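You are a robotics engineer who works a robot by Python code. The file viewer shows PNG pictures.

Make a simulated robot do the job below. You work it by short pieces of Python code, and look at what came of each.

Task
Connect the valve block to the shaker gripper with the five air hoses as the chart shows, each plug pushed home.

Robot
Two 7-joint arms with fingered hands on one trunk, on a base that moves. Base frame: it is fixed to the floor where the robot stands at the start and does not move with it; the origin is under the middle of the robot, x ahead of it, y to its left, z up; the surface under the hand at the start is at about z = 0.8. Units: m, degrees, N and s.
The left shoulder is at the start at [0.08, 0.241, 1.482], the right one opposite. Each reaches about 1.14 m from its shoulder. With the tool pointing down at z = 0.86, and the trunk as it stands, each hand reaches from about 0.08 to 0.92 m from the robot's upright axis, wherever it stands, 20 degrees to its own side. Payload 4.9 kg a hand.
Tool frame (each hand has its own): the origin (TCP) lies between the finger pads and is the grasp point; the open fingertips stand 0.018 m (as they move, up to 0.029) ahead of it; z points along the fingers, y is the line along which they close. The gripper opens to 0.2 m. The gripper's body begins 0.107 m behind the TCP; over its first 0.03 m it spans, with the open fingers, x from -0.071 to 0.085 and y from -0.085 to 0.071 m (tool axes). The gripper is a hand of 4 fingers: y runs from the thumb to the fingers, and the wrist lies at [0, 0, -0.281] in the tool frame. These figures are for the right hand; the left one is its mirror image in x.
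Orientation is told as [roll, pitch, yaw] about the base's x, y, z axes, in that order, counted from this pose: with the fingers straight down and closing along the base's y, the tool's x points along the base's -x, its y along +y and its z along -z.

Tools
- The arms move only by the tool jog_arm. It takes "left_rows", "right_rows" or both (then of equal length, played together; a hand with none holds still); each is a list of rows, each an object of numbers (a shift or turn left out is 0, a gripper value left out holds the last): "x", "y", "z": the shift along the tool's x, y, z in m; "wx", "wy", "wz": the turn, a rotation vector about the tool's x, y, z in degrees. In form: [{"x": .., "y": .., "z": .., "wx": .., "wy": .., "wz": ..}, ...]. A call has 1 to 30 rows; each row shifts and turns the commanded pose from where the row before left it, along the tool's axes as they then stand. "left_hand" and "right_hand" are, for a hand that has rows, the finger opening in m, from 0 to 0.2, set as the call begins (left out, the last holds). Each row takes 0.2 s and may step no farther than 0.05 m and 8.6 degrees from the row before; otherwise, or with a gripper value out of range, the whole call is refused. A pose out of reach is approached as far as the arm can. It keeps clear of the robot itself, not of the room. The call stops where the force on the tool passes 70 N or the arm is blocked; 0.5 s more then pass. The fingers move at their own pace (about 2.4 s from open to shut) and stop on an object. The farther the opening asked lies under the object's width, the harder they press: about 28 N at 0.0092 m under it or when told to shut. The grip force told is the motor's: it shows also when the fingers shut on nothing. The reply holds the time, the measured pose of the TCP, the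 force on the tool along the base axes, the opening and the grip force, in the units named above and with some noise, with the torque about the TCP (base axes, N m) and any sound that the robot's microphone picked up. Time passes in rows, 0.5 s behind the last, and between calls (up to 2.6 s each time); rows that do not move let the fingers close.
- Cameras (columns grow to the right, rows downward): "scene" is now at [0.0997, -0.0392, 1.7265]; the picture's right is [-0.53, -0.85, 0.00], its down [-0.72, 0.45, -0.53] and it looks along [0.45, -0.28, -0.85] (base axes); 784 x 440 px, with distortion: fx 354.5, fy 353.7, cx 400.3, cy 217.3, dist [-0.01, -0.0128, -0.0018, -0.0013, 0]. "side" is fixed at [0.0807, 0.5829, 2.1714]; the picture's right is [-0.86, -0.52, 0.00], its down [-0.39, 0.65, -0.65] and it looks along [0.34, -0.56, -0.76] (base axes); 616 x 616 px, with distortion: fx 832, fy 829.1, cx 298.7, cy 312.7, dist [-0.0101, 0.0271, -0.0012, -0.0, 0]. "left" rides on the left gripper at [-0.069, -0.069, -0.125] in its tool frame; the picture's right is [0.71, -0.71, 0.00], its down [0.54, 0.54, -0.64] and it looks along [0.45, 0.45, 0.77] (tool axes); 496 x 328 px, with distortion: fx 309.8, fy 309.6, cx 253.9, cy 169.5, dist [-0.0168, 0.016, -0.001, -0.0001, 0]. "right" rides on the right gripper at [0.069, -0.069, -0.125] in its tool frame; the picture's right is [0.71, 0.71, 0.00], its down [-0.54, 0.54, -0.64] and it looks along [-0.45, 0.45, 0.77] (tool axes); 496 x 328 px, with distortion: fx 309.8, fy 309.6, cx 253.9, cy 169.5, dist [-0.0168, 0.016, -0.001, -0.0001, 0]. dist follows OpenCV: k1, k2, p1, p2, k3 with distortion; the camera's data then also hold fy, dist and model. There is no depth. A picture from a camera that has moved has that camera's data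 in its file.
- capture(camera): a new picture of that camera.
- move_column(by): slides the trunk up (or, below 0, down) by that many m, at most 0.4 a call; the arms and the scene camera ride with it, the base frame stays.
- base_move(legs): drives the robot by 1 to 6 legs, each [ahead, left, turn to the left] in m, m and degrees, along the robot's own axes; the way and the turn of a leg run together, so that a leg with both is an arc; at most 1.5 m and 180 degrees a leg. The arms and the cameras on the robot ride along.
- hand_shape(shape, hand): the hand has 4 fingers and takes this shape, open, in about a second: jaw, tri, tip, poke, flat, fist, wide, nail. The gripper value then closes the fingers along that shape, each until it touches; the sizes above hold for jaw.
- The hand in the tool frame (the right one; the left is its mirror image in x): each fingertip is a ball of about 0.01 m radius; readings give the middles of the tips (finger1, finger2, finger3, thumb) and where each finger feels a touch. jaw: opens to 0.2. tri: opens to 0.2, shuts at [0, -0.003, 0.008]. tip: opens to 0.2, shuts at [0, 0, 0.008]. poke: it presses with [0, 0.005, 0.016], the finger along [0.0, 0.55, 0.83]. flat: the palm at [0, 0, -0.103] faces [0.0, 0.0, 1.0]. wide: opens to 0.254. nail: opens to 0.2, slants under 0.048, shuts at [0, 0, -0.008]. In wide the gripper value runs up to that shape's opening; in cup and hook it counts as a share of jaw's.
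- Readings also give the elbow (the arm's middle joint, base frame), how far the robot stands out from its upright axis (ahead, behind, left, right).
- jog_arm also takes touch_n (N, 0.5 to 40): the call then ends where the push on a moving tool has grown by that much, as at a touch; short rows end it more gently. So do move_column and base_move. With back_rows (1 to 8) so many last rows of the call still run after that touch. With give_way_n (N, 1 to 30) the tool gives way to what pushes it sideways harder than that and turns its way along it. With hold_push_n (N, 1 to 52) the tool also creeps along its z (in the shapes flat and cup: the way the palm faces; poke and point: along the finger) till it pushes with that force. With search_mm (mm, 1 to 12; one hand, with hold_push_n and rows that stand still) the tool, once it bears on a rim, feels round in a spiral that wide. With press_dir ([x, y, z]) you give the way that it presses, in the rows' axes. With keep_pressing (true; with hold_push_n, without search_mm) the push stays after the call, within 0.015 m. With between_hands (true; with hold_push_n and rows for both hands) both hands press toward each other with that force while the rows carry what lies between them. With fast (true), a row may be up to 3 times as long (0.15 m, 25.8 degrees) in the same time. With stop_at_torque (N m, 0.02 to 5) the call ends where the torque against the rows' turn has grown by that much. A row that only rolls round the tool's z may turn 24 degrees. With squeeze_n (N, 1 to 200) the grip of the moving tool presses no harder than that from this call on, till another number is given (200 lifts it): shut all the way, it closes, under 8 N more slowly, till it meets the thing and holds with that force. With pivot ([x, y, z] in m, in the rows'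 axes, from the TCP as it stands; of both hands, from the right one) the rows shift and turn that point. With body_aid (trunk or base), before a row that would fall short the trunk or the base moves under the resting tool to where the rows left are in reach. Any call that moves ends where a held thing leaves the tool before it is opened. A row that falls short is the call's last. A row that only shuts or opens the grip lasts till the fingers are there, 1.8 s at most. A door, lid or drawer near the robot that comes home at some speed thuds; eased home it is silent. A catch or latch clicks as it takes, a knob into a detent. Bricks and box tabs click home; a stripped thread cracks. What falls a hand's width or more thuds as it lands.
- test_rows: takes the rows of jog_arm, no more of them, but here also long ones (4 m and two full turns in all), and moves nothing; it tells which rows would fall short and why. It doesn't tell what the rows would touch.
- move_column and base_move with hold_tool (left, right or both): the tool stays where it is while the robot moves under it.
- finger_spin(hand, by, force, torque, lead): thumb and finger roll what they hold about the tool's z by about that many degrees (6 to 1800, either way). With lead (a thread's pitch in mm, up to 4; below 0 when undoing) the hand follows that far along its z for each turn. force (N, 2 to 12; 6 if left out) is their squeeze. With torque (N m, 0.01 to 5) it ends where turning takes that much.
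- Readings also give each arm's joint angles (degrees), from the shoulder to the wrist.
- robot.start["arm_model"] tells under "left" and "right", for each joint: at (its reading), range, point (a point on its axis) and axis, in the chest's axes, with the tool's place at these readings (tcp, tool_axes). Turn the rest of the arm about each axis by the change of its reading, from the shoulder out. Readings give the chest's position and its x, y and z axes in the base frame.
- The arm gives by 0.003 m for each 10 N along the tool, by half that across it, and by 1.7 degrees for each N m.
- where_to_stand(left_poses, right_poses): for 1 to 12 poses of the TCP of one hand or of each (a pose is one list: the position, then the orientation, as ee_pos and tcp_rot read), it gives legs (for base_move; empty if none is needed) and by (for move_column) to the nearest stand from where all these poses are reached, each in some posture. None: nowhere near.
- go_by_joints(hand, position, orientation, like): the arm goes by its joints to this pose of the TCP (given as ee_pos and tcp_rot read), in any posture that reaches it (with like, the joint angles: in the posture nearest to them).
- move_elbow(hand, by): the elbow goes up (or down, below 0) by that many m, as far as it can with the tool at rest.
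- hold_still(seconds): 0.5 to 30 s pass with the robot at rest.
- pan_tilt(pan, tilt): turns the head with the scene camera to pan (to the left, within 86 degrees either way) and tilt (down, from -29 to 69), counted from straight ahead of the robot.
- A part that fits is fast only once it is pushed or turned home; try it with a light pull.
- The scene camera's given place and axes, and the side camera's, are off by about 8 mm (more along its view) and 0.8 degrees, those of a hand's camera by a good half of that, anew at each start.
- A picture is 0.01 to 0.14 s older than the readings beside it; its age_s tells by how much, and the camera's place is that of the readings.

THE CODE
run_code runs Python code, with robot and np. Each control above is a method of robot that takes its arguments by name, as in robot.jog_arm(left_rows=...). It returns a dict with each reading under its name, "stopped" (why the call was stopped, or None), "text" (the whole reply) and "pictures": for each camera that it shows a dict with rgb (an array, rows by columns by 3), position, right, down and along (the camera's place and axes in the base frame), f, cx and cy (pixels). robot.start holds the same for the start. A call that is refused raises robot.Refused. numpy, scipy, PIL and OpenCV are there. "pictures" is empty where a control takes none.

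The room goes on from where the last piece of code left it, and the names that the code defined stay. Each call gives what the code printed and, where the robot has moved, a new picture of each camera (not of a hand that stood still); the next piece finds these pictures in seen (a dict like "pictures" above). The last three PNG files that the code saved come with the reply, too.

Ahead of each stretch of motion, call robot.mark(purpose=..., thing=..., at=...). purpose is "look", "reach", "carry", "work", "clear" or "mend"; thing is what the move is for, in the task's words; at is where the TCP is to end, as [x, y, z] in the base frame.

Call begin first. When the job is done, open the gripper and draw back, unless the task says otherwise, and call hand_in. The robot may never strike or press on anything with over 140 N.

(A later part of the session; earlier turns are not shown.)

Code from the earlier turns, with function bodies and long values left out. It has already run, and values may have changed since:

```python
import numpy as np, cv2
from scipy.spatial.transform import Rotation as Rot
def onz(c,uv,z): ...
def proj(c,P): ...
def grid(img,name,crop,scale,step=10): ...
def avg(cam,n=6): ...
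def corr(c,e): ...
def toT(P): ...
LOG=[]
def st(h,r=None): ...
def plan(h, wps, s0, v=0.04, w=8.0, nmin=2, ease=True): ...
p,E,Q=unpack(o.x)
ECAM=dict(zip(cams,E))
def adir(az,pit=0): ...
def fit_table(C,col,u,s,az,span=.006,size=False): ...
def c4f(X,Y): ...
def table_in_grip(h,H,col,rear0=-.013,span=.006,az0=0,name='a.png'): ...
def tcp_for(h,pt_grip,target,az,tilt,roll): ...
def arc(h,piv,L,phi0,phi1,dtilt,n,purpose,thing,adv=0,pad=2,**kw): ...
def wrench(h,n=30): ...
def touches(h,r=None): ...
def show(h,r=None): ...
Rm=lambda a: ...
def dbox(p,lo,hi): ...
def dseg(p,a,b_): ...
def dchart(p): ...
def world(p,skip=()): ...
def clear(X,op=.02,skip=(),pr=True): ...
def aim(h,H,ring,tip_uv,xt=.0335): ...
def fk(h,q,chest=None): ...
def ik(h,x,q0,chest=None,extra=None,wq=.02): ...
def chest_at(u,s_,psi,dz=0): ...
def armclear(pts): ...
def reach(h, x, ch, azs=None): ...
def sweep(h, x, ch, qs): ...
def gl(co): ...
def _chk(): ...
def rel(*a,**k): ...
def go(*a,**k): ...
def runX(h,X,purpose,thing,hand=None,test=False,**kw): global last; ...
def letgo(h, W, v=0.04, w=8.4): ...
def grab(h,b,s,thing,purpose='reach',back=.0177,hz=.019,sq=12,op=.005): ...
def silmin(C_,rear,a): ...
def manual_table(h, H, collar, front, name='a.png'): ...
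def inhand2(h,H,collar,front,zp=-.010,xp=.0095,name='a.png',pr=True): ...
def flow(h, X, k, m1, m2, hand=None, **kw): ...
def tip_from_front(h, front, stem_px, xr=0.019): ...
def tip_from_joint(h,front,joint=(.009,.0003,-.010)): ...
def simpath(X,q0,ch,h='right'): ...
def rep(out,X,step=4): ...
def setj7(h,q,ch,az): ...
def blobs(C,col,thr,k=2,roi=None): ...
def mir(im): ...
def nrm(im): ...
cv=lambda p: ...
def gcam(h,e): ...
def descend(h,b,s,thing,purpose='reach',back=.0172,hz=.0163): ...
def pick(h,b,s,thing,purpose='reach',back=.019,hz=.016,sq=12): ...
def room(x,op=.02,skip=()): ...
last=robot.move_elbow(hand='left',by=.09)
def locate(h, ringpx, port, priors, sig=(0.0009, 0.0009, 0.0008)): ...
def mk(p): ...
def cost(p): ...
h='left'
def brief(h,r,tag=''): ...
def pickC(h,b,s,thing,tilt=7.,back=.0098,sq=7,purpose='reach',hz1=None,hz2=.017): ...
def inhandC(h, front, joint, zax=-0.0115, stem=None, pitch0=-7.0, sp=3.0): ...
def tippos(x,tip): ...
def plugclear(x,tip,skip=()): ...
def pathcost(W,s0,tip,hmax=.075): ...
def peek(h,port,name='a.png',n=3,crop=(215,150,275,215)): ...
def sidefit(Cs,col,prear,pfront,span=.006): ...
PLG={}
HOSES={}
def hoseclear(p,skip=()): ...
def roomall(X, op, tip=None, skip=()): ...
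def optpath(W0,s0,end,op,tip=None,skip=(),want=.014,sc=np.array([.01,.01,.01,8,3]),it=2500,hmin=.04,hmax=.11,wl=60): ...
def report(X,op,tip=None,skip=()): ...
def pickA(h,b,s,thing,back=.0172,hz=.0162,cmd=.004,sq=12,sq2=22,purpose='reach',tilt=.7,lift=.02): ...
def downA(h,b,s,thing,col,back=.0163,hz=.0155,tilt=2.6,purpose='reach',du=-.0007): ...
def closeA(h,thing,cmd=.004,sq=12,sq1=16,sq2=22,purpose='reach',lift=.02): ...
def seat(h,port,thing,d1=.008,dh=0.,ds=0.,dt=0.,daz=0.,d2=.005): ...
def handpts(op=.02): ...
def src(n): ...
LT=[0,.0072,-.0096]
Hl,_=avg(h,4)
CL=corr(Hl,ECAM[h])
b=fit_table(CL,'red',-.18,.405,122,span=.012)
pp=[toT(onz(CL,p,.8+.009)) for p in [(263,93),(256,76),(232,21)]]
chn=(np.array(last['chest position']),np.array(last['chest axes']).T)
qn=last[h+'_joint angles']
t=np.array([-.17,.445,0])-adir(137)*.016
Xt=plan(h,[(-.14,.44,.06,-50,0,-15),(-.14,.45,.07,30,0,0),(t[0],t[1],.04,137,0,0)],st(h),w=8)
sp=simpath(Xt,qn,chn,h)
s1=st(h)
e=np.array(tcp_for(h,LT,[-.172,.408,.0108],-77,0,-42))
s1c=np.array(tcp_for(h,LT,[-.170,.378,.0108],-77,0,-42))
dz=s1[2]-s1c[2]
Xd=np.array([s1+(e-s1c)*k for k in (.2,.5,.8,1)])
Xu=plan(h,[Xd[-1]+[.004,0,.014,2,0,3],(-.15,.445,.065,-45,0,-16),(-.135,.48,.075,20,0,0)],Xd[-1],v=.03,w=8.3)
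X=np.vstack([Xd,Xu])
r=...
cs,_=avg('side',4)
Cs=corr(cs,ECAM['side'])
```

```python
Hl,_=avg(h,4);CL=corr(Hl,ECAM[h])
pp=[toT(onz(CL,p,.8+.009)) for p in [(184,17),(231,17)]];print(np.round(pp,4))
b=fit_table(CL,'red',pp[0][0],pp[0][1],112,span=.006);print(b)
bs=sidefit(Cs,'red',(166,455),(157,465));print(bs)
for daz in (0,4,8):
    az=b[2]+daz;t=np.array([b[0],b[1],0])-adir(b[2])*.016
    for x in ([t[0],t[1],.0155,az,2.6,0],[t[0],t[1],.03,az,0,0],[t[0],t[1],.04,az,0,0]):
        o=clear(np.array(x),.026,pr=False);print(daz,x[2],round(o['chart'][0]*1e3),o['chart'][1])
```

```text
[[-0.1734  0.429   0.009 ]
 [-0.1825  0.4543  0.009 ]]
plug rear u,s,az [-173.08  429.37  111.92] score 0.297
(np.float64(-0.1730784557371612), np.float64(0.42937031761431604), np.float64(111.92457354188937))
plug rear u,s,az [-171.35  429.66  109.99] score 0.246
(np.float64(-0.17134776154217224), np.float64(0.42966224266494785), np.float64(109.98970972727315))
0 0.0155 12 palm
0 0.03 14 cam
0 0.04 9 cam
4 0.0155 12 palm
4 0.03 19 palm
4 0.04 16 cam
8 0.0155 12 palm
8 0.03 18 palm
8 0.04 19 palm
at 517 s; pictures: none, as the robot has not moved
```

```python
PLG['R2']=b
t=np.array([b[0],b[1],0])-adir(b[2])*.0155
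X=plan(h,[(-.152,.482,.066,70,0,0),(-.178,.452,.047,109,0,0),(t[0],t[1],.035,b[2]+2,0,0)],st(h),v=.03,w=8.3);report(X,.026);print(len(X))
chn=(np.array(last['chest position']),np.array(last['chest axes']).T);sp=simpath(X,last[h+'_joint angles'],chn,h);print(sp[-1][0].round(),sp[-1][3].round(3),[int(x[4]*1e3) for x in sp])
o=clear(X,.026)
if o['chart'][0]>.009:
    r=runX(h,X,'reach','red hose',hand=.026)
    Hl,_=avg(h,4);b,c,s=table_in_grip(h,Hl,'red',rear0=.016,span=.008)
```

```text
hard [86, 85, 85, 85, 74, 63, 53, 45, 37, 31, 25, 19, 10, 7, 9]
soft [99, 99, 99, 99, 99, 99, 99, 99, 99, 99, 99, 99, 99, 99, 99]
plug [50, 50, 50, 50, 50, 50, 50, 50, 50, 50, 50, 50, 50, 50, 50]
15
[ 91.  35. -95. 100.  35. -95.  87.] [-0.569  0.519  0.314] [162, 163, 163, 163, 163, 163, 163, 162, 160, 156, 151, 141, 120, 104, 96]
{'chart': (np.float64(13.2), 'cam', 13), 'table': (np.float64(18.0), 'FLdistal', 14)}
left T [ -0.1703   0.4149   0.0345 113.7     -0.       0.    ] F(T) [ 0.  -0.3 -0.6]  M [ 0.05 -0.04  0.  ] open 0.0261 grip 0.1
  j [92.8, 35.2, -96.6, 100.9, 35.1, -95.0, 86.7] elbow [-0.576  0.52   0.31 ] stopped None t 521.4 
  tips [[-15.4, -15.0, -7.8], [16.0, -17.1, -8.3], [15.3, 15.3, -8.1], [-15.3, 15.3, -8.1]]
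  touch [None, None, None, None]
plug rear u,s,az [-171.16  429.77  111.43] score 0.09
tool [ -0.1691   0.4129   0.0355 113.6503   0.1963  -0.1288] centre in grip frame [ 29.1  -5.3 -26.6] yaw -2.2
at 521 s; pictures: scene, left, side, a.png
```

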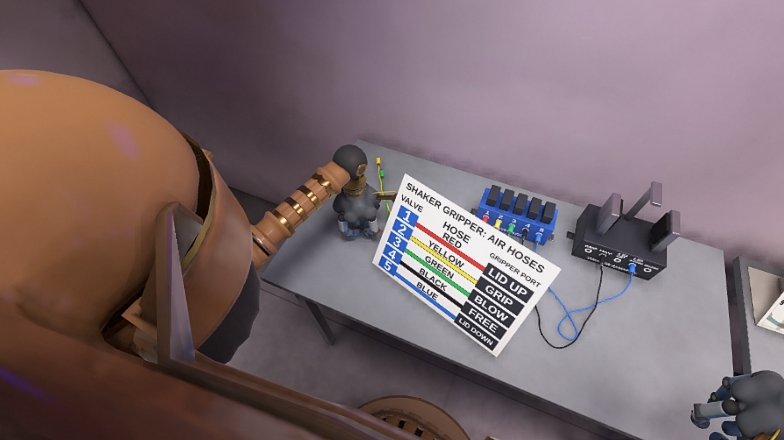

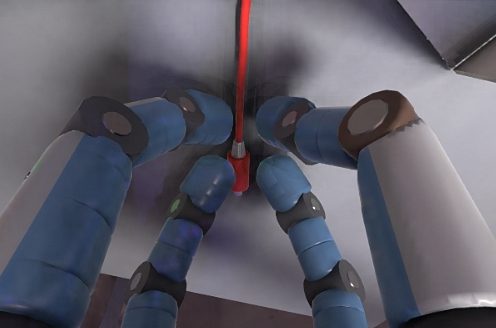

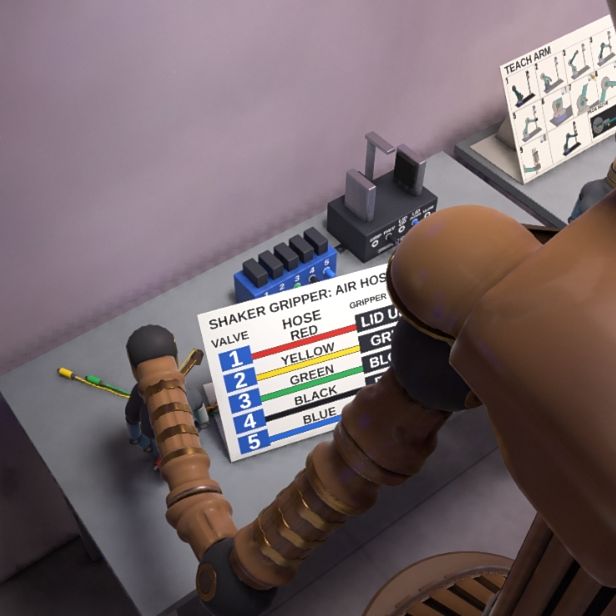

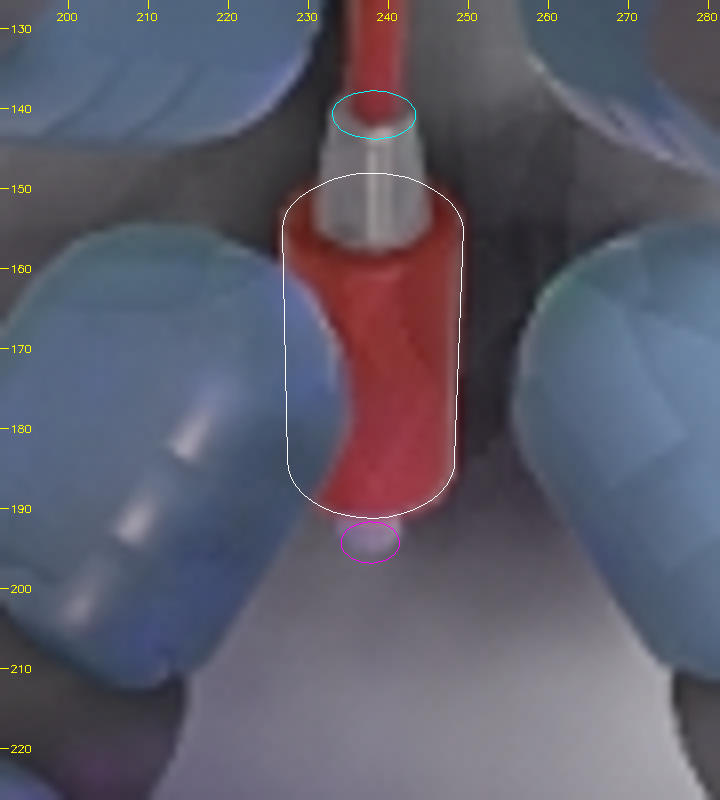

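```python
r,b2,s2=downA(h,b,s,'red hose','red',back=.0158)
print(clear(st(h),.026))
```

```text
down 522.5 u-166.4 s415.4 h19.2 az112 ti2 F [ 0.1 -0.7 10.4] op 0.0263 g 0.1 [[-14, -16, -8], [16, -17, -8], [15, 15, -8], [-15, 15, -7]] [[-17, -10, -18], None, None, [-21, 12, -19]]  
plug rear u,s,az [-172.14  430.96  111.32] score 0.127
tool [ -0.1664   0.4152   0.0207 111.8614   1.9596  -0.0657] centre in grip frame [ 29.3  -0.7 -12.7] yaw -0.5
rear ahead 16.7 left -0.6
{'chart': (np.float64(14.7), 'palm', 0), 'table': (np.float64(1.7), 'RLdistal', 0)}
{'valve': (np.float64(0.22912119780825185), 'cam', 0), 'gripbox': (np.float64(0.5053384480347242), 'cam', 0), 'chart': (np.float64(0.014699003475919438), 'palm', 0), 'table': (np.float64(0.0016525461642272945), 'RLdistal', 0), 'wall': (np.float64(0.31626169114220815), 'palm', 0), 'g4': (np.float64(0.6450469292432982), 'cam', 0), 'v5': (np.float64(0.3934613565212797), 'cam', 0), 'g2': (np.float64(0.5669811654491264), 'cam', 0), 'v4': (np.float64(0.3555553680508669), 'cam', 0), 'v1': (np.float64(0.2456275172488079), 'cam', 0), 'v3': (np.float64(0.31814363837872445), 'cam', 0), 'v2': (np.float64(0.28140845496468125), 'cam', 0)}
at 523 s; pictures: scene, left, side, a.png
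```

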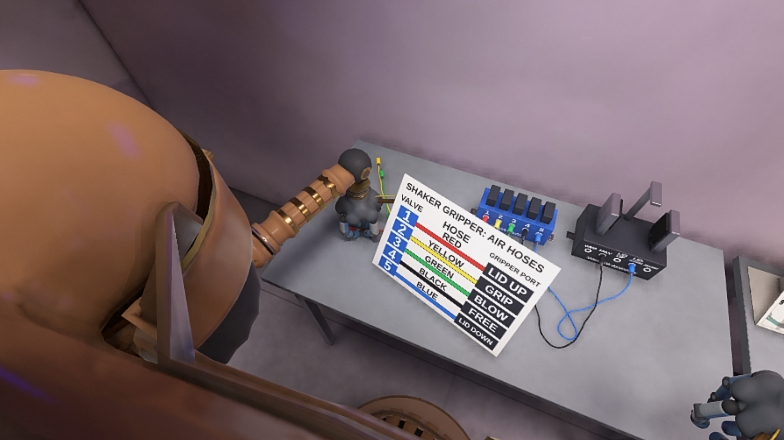

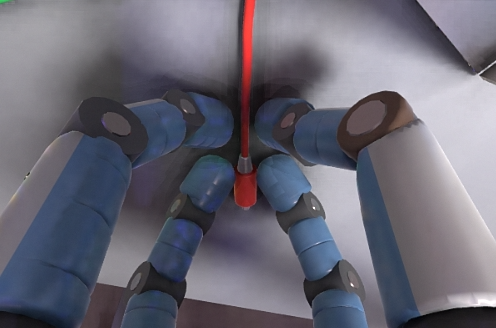

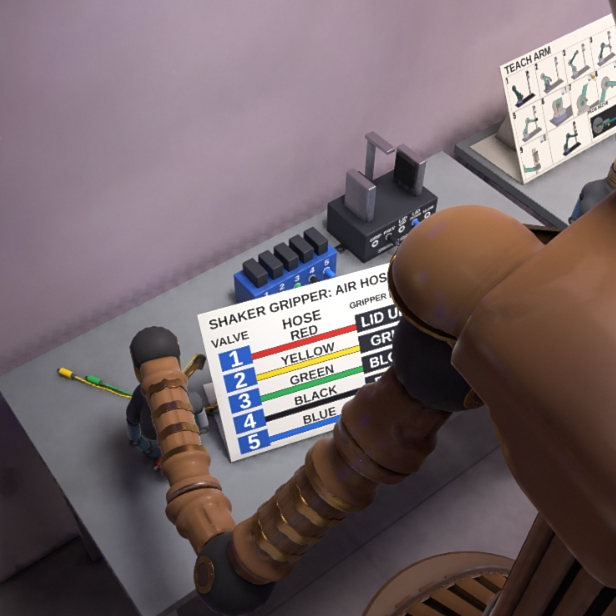

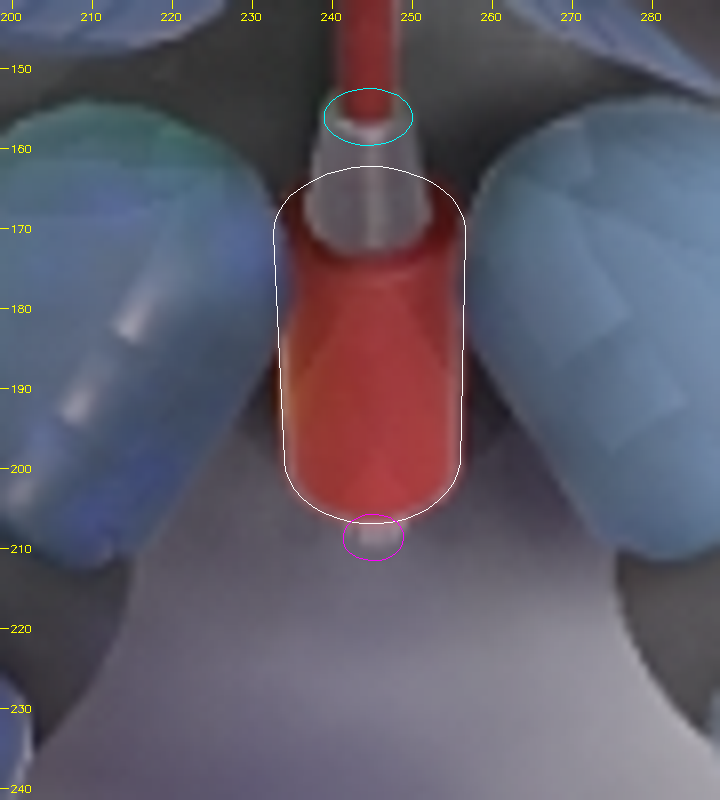

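```python
ok=closeA(h,'red hose');print(ok)
Hl,_=avg(h,4);grid(Hl['rgb'],'a.png',(195,110,295,230),8)
```

```text
pinch 523.5 u-166.9 s414.9 h19.4 az112 ti2 F [ 1.3 -1.9 12.6] op 0.0076 g 5.0 [[-10, -10, -9], [10, -11, -9], [9, 11, -8], [-10, 11, -9]] [[-13, -5, -20], [12, -4, -12], [11, 2, -13], [-16, 6, -20]]  
shut 524.6 u-167.3 s414.3 h19.2 az112 ti2 F [ 1.3 -2.8  9.2] op 0.0074 g 12.5 [[-8, -7, -7], [5, -8, -6], [6, 8, -7], [-9, 9, -7]] [[-8, -5, -14], [6, -5, -8], [9, 2, -11], [-12, 4, -18]]  
shut 525.5 u-167.1 s414.8 h17.4 az112 ti2 F [ 0.6 -2.6  7.4] op 0.0074 g 20.3 [[-7, -8, -6], [6, -7, -6], [6, 7, -7], [-7, 7, -6]] [None, None, None, [-8, 4, -13]]  
lift 527.1 u-166.7 s415.3 h35.2 az112 ti2 F [-0.1 -0.8 -0.4] op 0.0079 g 9.8 [[-7, -8, -6], [6, -7, -6], [7, 7, -7], [-8, 7, -6]] [None, None, None, None]  
True
at 527 s; pictures: scene, left, side, a.png
```

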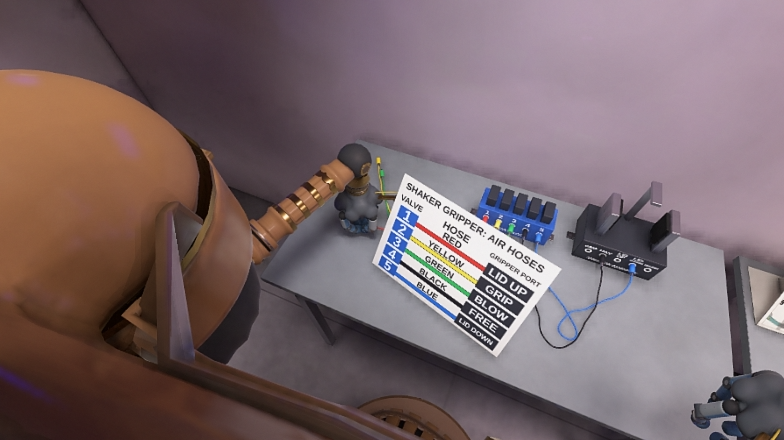

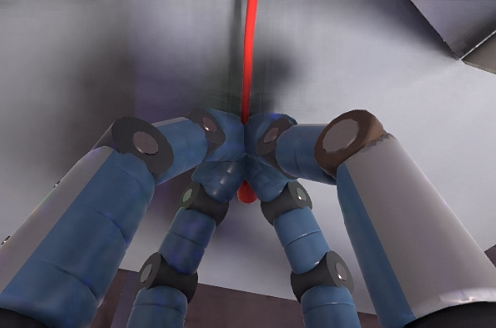

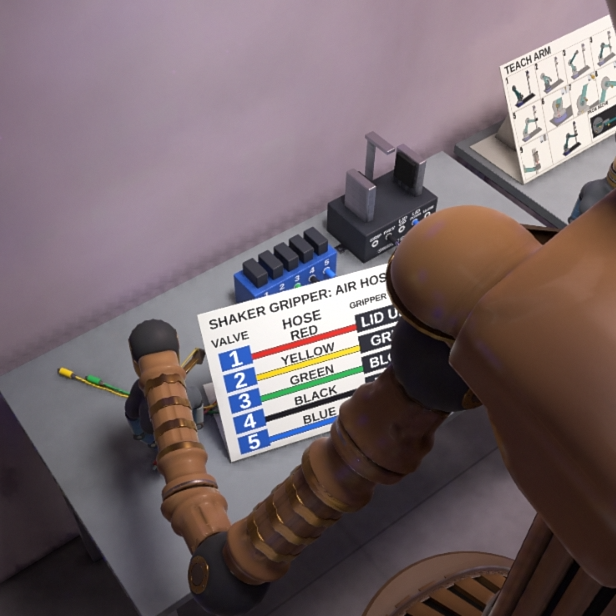

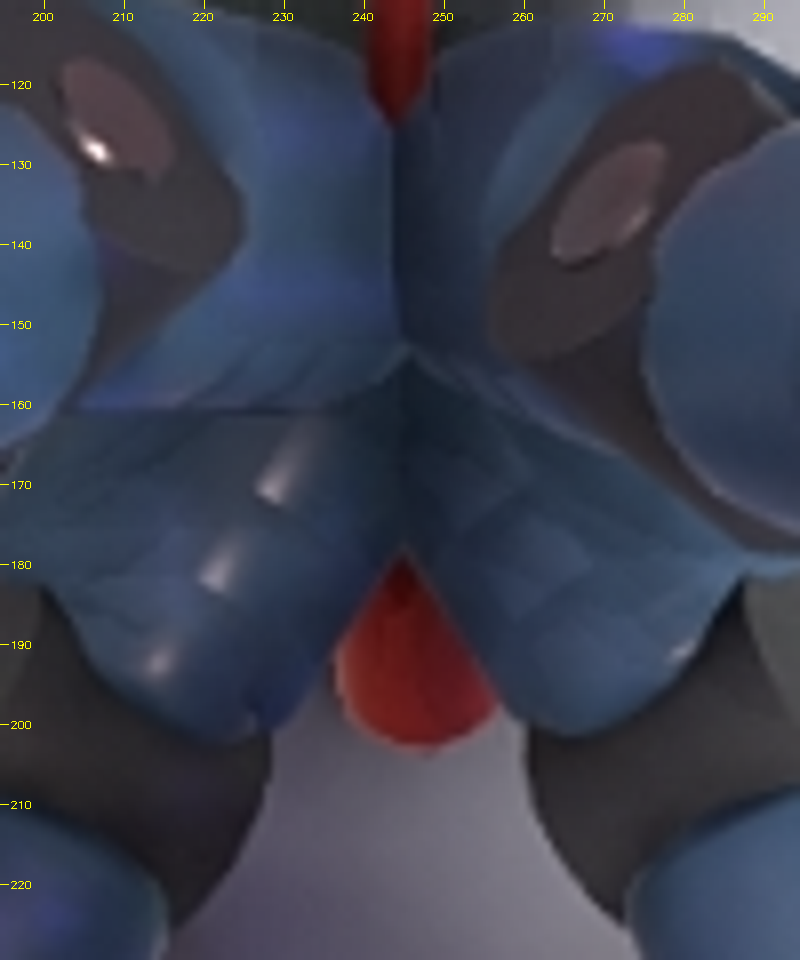

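```python
tip=np.array([.0525,0,-.0235])
s0=st(h)
W=[(-.135,.428,.048,108,1,0),(-.085,.425,.058,88,0,0),(-.03,.395,.066,50,0,0),(.008,.345,.072,5,0,0),(.002,.275,.078,-38,0,0)]
X=plan(h,W,s0,v=.025,w=8.3);report(X,.008,tip);print(len(X))
chn=(np.array(last['chest position']),np.array(last['chest axes']).T);sp=simpath(X,last[h+'_joint angles'],chn,h);print(sp[-1][0].round(),sp[-1][3].round(3),[int(x[4]*1e3) for x in sp])
def chest_after(ch,leg):
    xy=np.array(last['robot x, y, heading']);p0=np.r_[xy[:2],0];R_=Rot.from_euler('z',xy[2],degrees=True).as_matrix();Rt=Rot.from_euler('z',leg[2],degrees=True).as_matrix()
    Rh=Rot.from_euler('z',leg[2]/2,degrees=True).as_matrix()
    p1=p0+R_@np.r_[leg[:2],0];return (p1+Rt@(ch[0]-p0),Rt@ch[1]),p1
for leg in ([0,0,-22],[.008,-.05,-22],[.008,-.06,-18]):
    c2,p1=chest_after(chn,leg);print(leg,'base',toT(p1)[:2].round(3))
    for nm,x in (('g3',[-.05,-.3057,.062,2,8,0]),('g5',[-.05,-.3859,.062,2,8,0]),('pick',[.03,.44,.016,30,2.6,0]),('pickY',[.085,.485,.016,15,2.6,0])):
        q,ep,er=ik(h,np.array(x),[40,60,-100,60,60,-70,20],c2);p,R,pts=fk(h,q,c2);print('  ',nm,q.round(),round(ep,1),round(np.linalg.norm(pts[5]-pts[1]),3),round(armclear(pts),3))
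```

```text
hard [13, 22, 30, 30, 29, 27, 24, 21, 18, 15, 14, 16, 18, 21, 24, 26, 28, 31, 34, 36, 38, 38]
soft [99, 99, 99, 99, 99, 99, 99, 99, 99, 99, 99, 99, 99, 99, 99, 99, 99, 99, 99, 99, 99, 99]
plug [99, 99, 99, 99, 99, 99, 99, 99, 99, 99, 99, 99, 99, 99, 99, 99, 99, 99, 99, 99, 99, 99]
22
[ 51.  62. -98.  78.  64. -77. -43.] [-0.326  0.504  0.469] [90, 98, 101, 105, 108, 109, 110, 110, 108, 106, 104, 103, 102, 100, 98, 94, 91, 88, 85, 83, 82, 82]
[0, 0, -22] base [-0.762  0.042]
   g3 [ 17.  62. -94.  61.  59. -73.  39.] 0.0 0.783 0.111
   g5 [  1.  65. -91.  39.  65. -68.  33.] 0.0 0.838 0.127
   pick [  92.   64. -108.   74.   65.  -66.    8.] 0.0 0.737 0.137
   pickY [  85.   63. -101.   57.   70.  -65.  -20.] 0.0 0.795 0.117
[0.008, -0.05, -22] base [-0.762 -0.008]
   g3 [ 25.  61. -96.  71.  56. -75.  40.] 0.0 0.75 0.108
   g5 [ 11.  63. -93.  55.  61. -71.  38.] 0.0 0.803 0.124
   pick [  94.   64. -106.   70.   67.  -65.    1.] 0.0 0.753 0.128
   pickY [ 85.  62. -98.  50.  71. -65. -28.] 0.0 0.814 0.117
[0.008, -0.06, -18] base [-0.763 -0.018]
   g3 [ 20.  61. -95.  68.  57. -74.  39.] 0.0 0.761 0.107
   g5 [  6.  64. -92.  51.  62. -70.  35.] 0.0 0.813 0.123
   pick [  88.   63. -104.   67.   67.  -66.   -0.] 0.0 0.763 0.126
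   pickY [ 78.  62. -96.  46.  72. -65. -30.] 0.0 0.823 0.117
at 527 s; pictures: none, as the robot has not moved
```

```python
r=runX(h,X,'carry','red hose')
Hl,_=avg(h,4);grid(Hl['rgb'],'a.png',(0,0,496,328),3,step=50)
cs,_=avg('side',4);Cs=corr(cs,ECAM['side']);grid(cs['rgb'],'b.png',(50,300,280,480),5,step=20)
```

```text
left T [  0.0016   0.2744   0.077  -38.2012  -0.4243  -0.1414] F(T) [0.4 0.1 0. ]  M [-0.01 -0.01  0.01] open 0.0057 grip 9.9
  j [51.9, 62.6, -98.9, 78.8, 64.3, -77.2, -42.1] elbow [-0.327  0.508  0.472] stopped None t 532.1 
  tips [[-6.3, -7.1, -5.9], [7.2, -8.3, -7.5], [5.0, 8.4, -8.0], [-7.9, 6.9, -6.9]]
  touch [None, None, None, None]
at 532 s; pictures: scene, left, side, a.png, b.png
```

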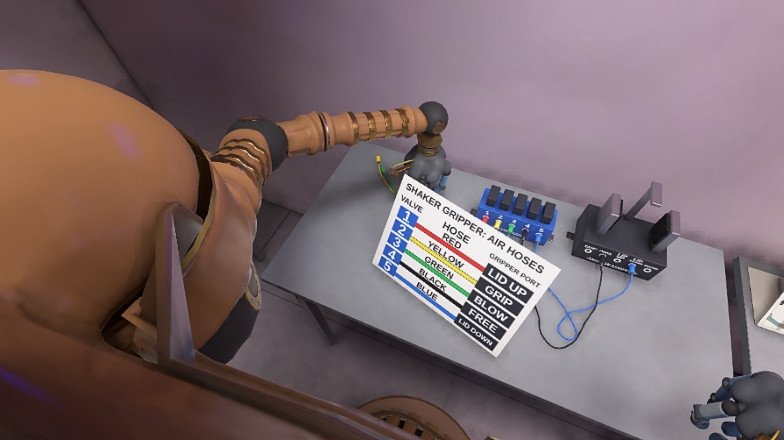

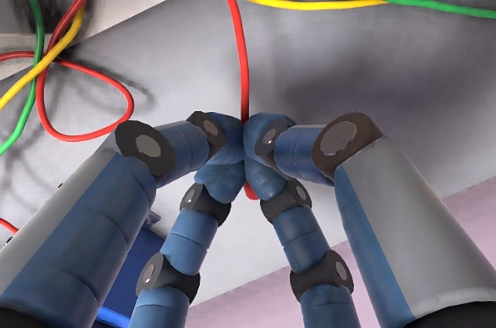

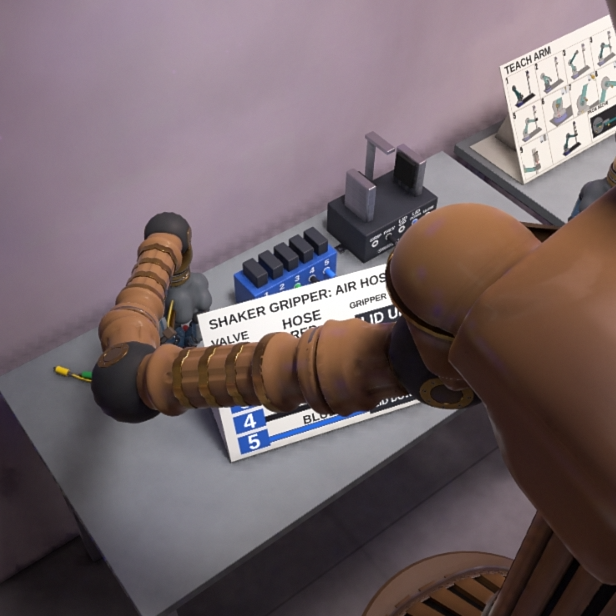

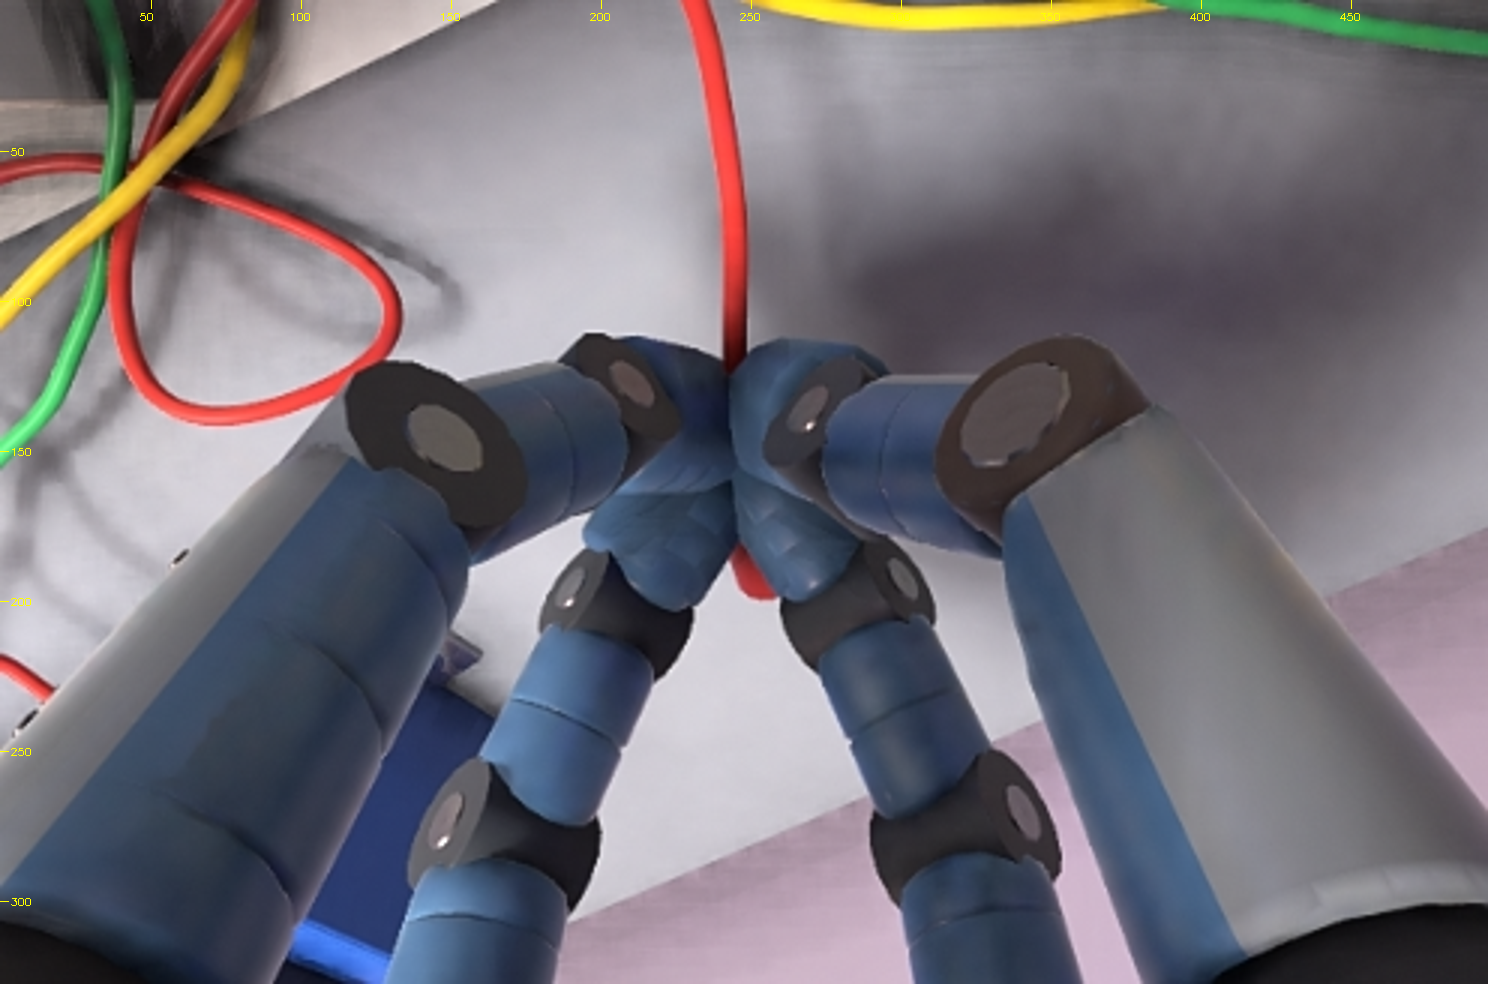

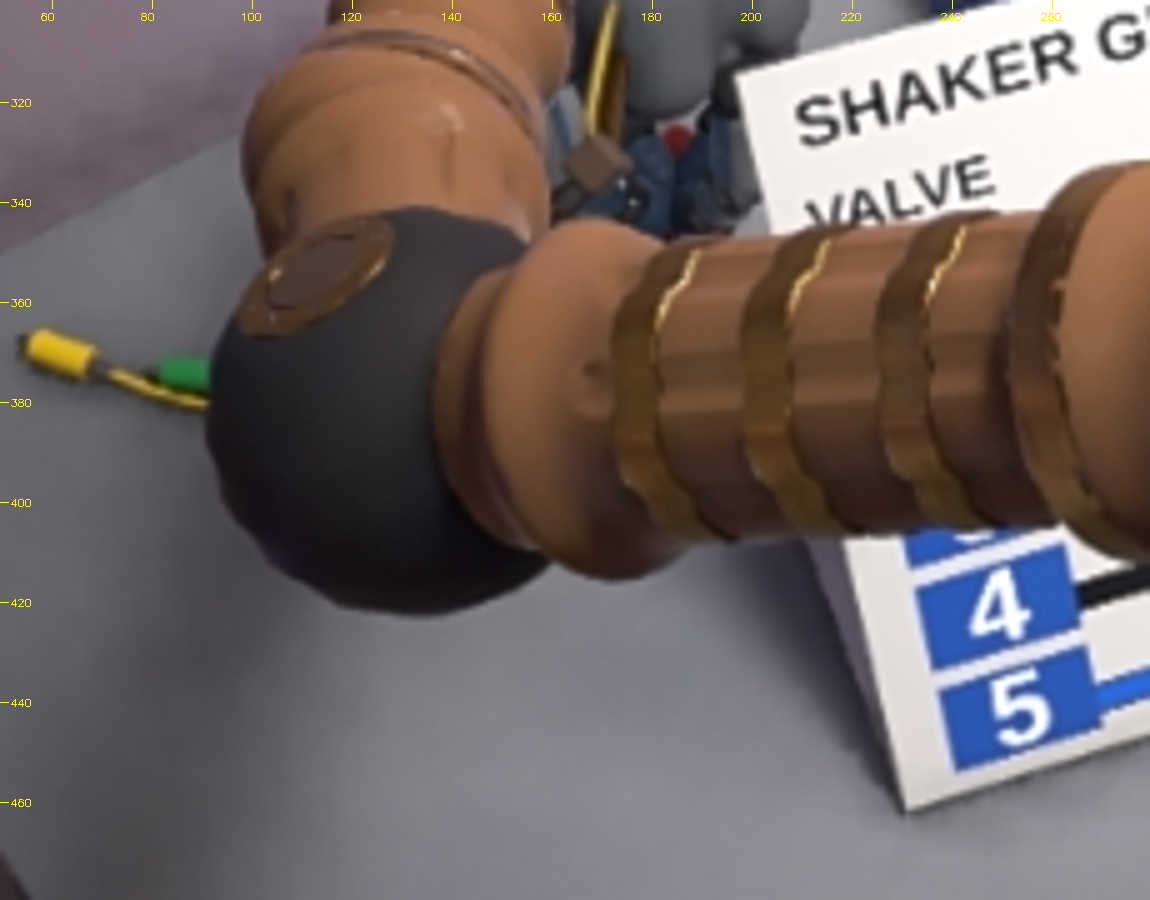

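```python
robot.mark(purpose='carry',thing='red hose',at=[float(a) for a in last['left_ee_pos']])
sA=st(h)
last=robot.base_move(legs=[[.008,-.05,-22]],hold_tool='both');LOG.append(last)
print(last['stopped']);show(h);print((st(h)-sA).round(4));print(last['robot x, y, heading'],toT(np.r_[last['robot x, y, heading'][:2],0]).round(3),toT(last['right_ee_pos']).round(3),toT(last['right_elbow']).round(3),last['right_joint angles'])
Hl,_=avg(h,4);grid(Hl['rgb'],'a.png',(195,110,295,230),8)
```

```text
None
left T [  0.0004   0.2759   0.0766 -38.301   -0.3536  -0.2121] F(T) [-0.5  0.4 -0.6]  M [-0.    0.03 -0.01] open 0.0057 grip 9.8
  j [90.4, 64.8, -105.9, 89.6, 64.1, -75.6, -46.1] elbow [-0.34   0.487  0.481] stopped None t 535.8 
  tips [[-6.3, -7.1, -5.9], [7.2, -8.3, -7.5], [5.0, 8.4, -8.0], [-7.9, 6.9, -6.9]]
  touch [None, None, None, None]
[-0.0011  0.0015 -0.0004 -0.0998  0.0707 -0.0707]
[-0.002, -0.1742, -52.9] [-0.767 -0.005 -0.8  ] [-0.403 -0.433  0.219] [-0.766 -0.636  0.459] [56.3, 60.9, -98.2, 122.0, 61.0, -98.5, 28.0]
at 536 s; pictures: scene, side, a.png
```

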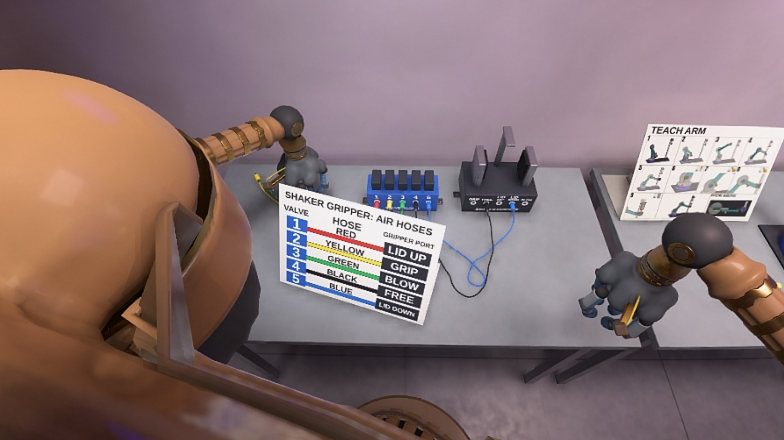

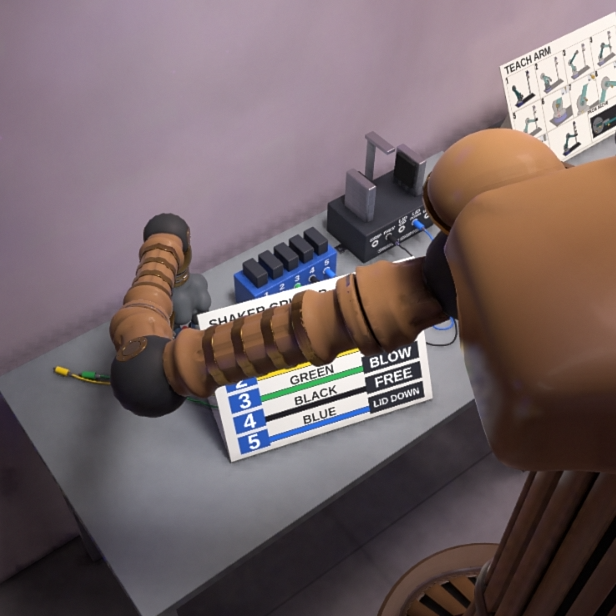

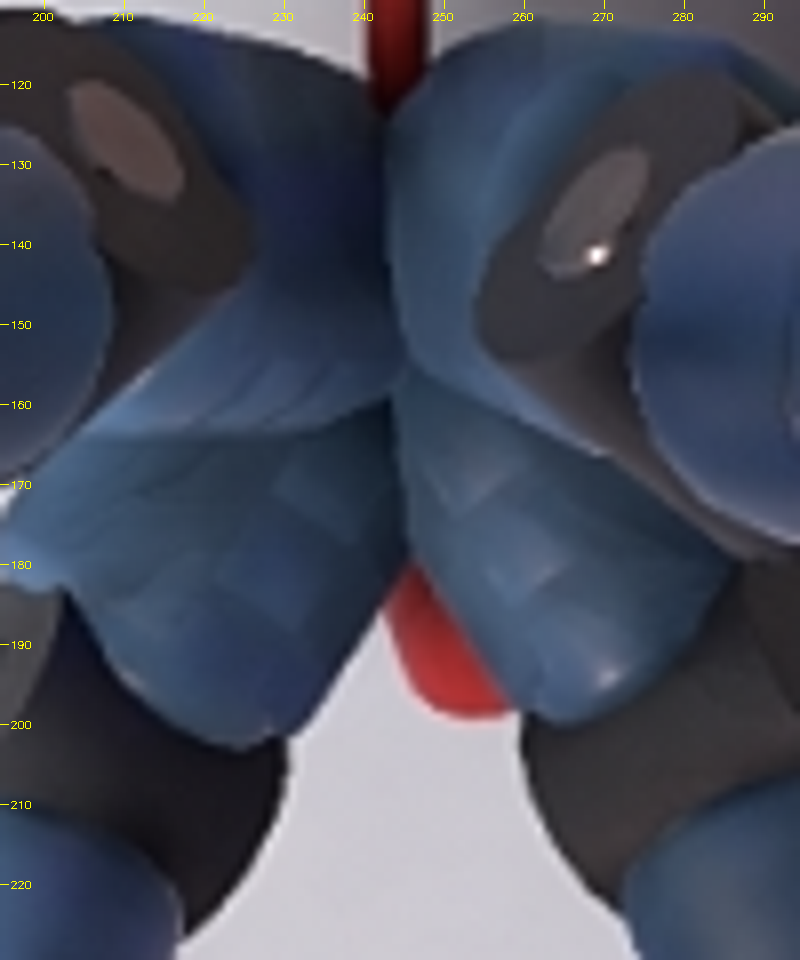

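```python
sc_,_=avg('scene',6);grid(sc_['rgb'],'a.png',(350,150,560,320),6,step=20)
cs,_=avg('side',4);Cs=corr(cs,ECAM['side']);grid(cs['rgb'],'b.png',(320,180,470,360),6,step=20)
print(ECAM.keys());Cc=corr(sc_,ECAM['scene']) if 'scene' in ECAM else sc_
for k in ('g1','g3','g5','v1','v5'): print(k,np.round(proj(Cc,Q[k]),1),np.round(proj(Cs,Q[k]),1))
print(HOSES)
```

```text
dict_keys(['scene', 'side', 'right', 'left'])
g1 [[472.9 202. ]] [[374.2 243.1]]
g3 [[498.6 202.3]] [[400.8 228.5]]
g5 [[524.3 202.6]] [[426.5 214.5]]
v1 [[376.7 201. ]] [[266.3 302.3]]
v5 [[428.  201.6]] [[325.6 269.8]]
{'v1': [[-0.045, 0.075, 0.049], [-0.065, 0.079, 0.042], [-0.087, 0.1, 0.026], [-0.105, 0.135, 0.008]], 'v4': [[-0.045, -0.046, 0.049], [-0.09, -0.048, 0.036], [-0.14, -0.06, 0.012]], 'v5': [[-0.045, -0.086, 0.049], [-0.09, -0.088, 0.036], [-0.14, -0.11, 0.012]], 'v3': [[-0.045, -0.005, 0.05], [-0.073, 0, 0.048], [-0.085, 0.02, 0.045], [-0.088, 0.086, 0.028], [-0.08, 0.136, 0.018]], 'v2': [array([-0.05  ,  0.0346,  0.046 ]), array([-0.09 ,  0.036,  0.035]), array([-0.13 ,  0.05 ,  0.012])]}
at 536 s; pictures: a.png, b.png
```

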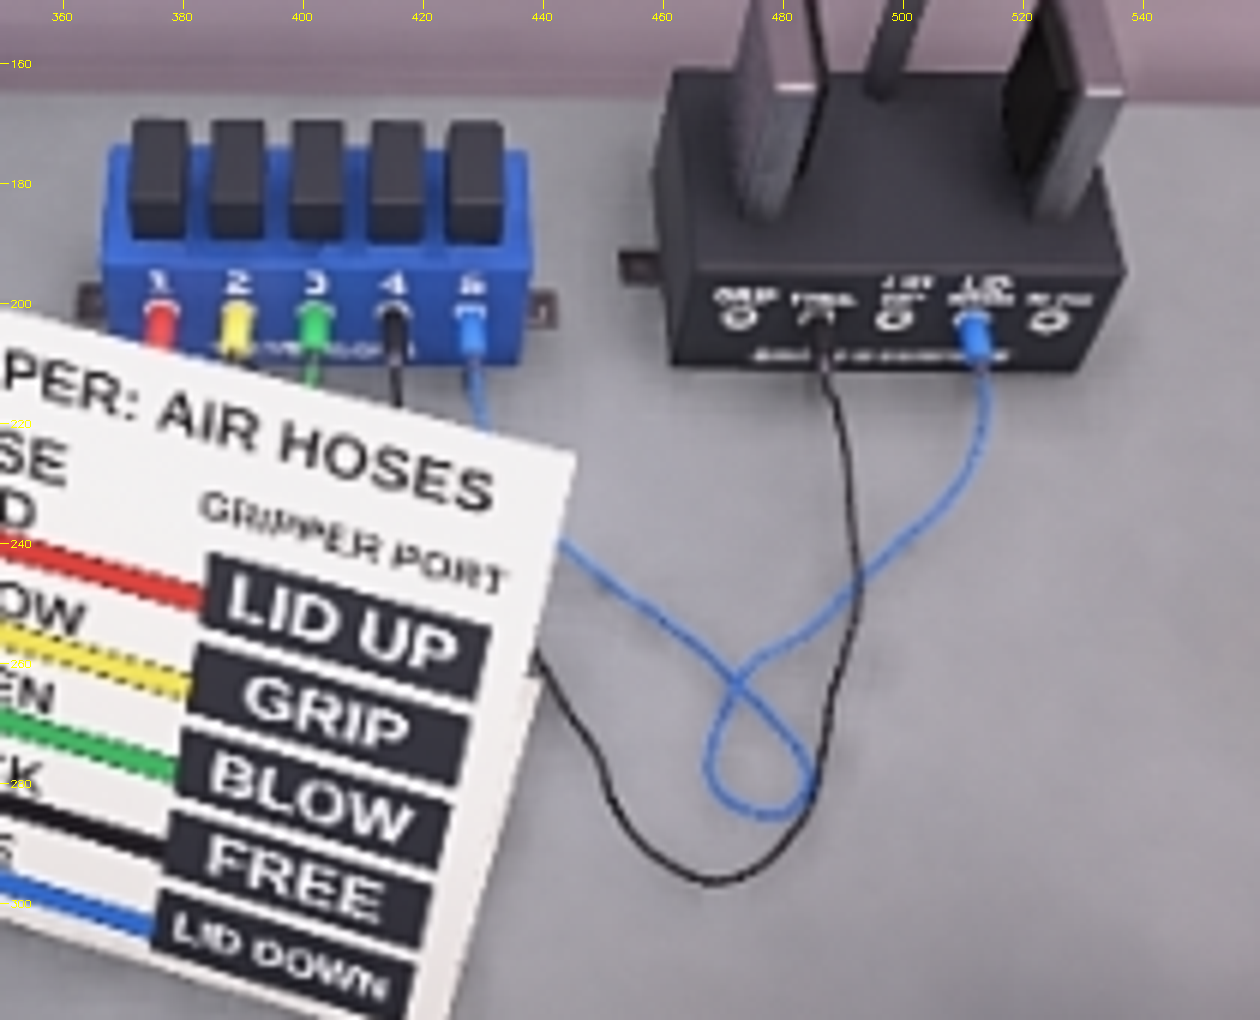

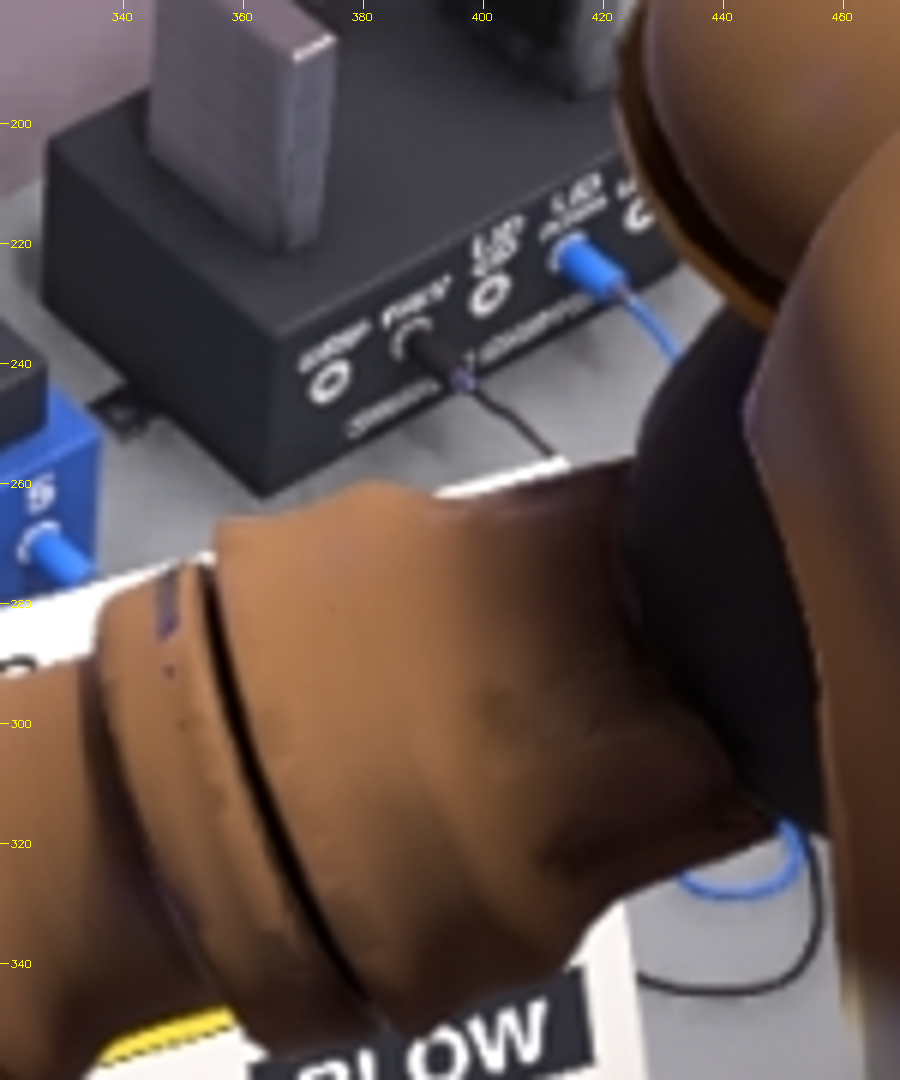

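```python
HOSES['g2']=[toT(onz(Cc,p,.8+z)) for p,z in (((487,211),.049),((490,222),.04),((492,238),.022),((492,250),.012))]
HOSES['g4']=[toT(onz(Cc,p,.8+z)) for p,z in (((513,211),.049),((513,222),.04),((507,234),.024),((494,245),.008))]
print(np.round(HOSES['g2'],3),np.round(HOSES['g4'],3))
tip=np.array([.051,.005,-.027])
s0=st(h)
W2=[(-.032,.205,.088,-66,0,0),(-.066,.125,.097,-76,0,0),(-.072,.04,.10,-84,0,0),(-.074,-.06,.10,-84,0,0)]
X=plan(h,W2,s0,v=.028,w=8.3);report(X,.008,tip);print(len(X))
chn=(np.array(last['chest position']),np.array(last['chest axes']).T);sp=simpath(X,last[h+'_joint angles'],chn,h);print(sp[-1][0].round(),sp[-1][3].round(3),[int(x[4]*1e3) for x in sp])
clear(X,.008);
```

```text
[[-0.034 -0.266  0.049]
 [-0.069 -0.273  0.04 ]
 [-0.114 -0.277  0.022]
 [-0.15  -0.275  0.012]] [[-0.033 -0.346  0.049]
 [-0.068 -0.343  0.04 ]
 [-0.101 -0.324  0.024]
 [-0.131 -0.284  0.008]]
hard [39, 38, 34, 28, 23, 20, 19, 21, 26, 29, 31, 32, 32, 33, 33, 33]
soft [99, 99, 99, 87, 64, 41, 25, 14, 17, 19, 15, 16, 20, 21, 19, 20]
plug [99, 99, 95, 68, 44, 31, 37, 44, 49, 53, 55, 55, 56, 56, 57, 57]
16
[  60.   63. -105.   98.   61.  -80.  -54.] [-0.212  0.321  0.471] [81, 81, 82, 84, 86, 86, 88, 90, 94, 96, 98, 99, 101, 103, 103, 104]
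{'valve': (np.float64(21.5), 'FLmiddle', 7), 'chart': (np.float64(25.4), 'cam', 6), 'v5': (np.float64(38.7), 'FLdistal', 15), 'v4': (np.float64(36.0), 'FLdistal', 13), 'v1': (np.float64(35.1), 'FLdistal', 8), 'v3': (np.float64(36.5), 'RLdistal', 12), 'v2': (np.float64(36.0), 'FLdistal', 10)}
at 536 s; pictures: none, as the robot has not moved
```

```python
r=runX(h,X,'carry','red hose')
Hl,_=avg(h,4);grid(Hl['rgb'],'a.png',(0,0,496,328),3,step=50)
cs,_=avg('side',4);Cs=corr(cs,ECAM['side']);grid(cs['rgb'],'b.png',(40,290,280,480),5,step=20)
```

```text
left T [ -0.0724  -0.0598   0.1008 -84.0997   0.0707   0.3536] F(T) [-0.1  0.2 -0.1]  M [ 0.01 -0.01  0.02] open 0.0055 grip 9.8
  j [61.2, 63.1, -105.3, 99.4, 60.1, -80.5, -53.7] elbow [-0.216  0.325  0.47 ] stopped None t 539.3 
  tips [[-5.5, -8.2, -6.2], [7.2, -8.3, -7.5], [4.5, 7.5, -7.5], [-7.9, 6.9, -6.9]]
  touch [None, None, None, None]
at 539 s; pictures: scene, left, side, a.png, b.png
```

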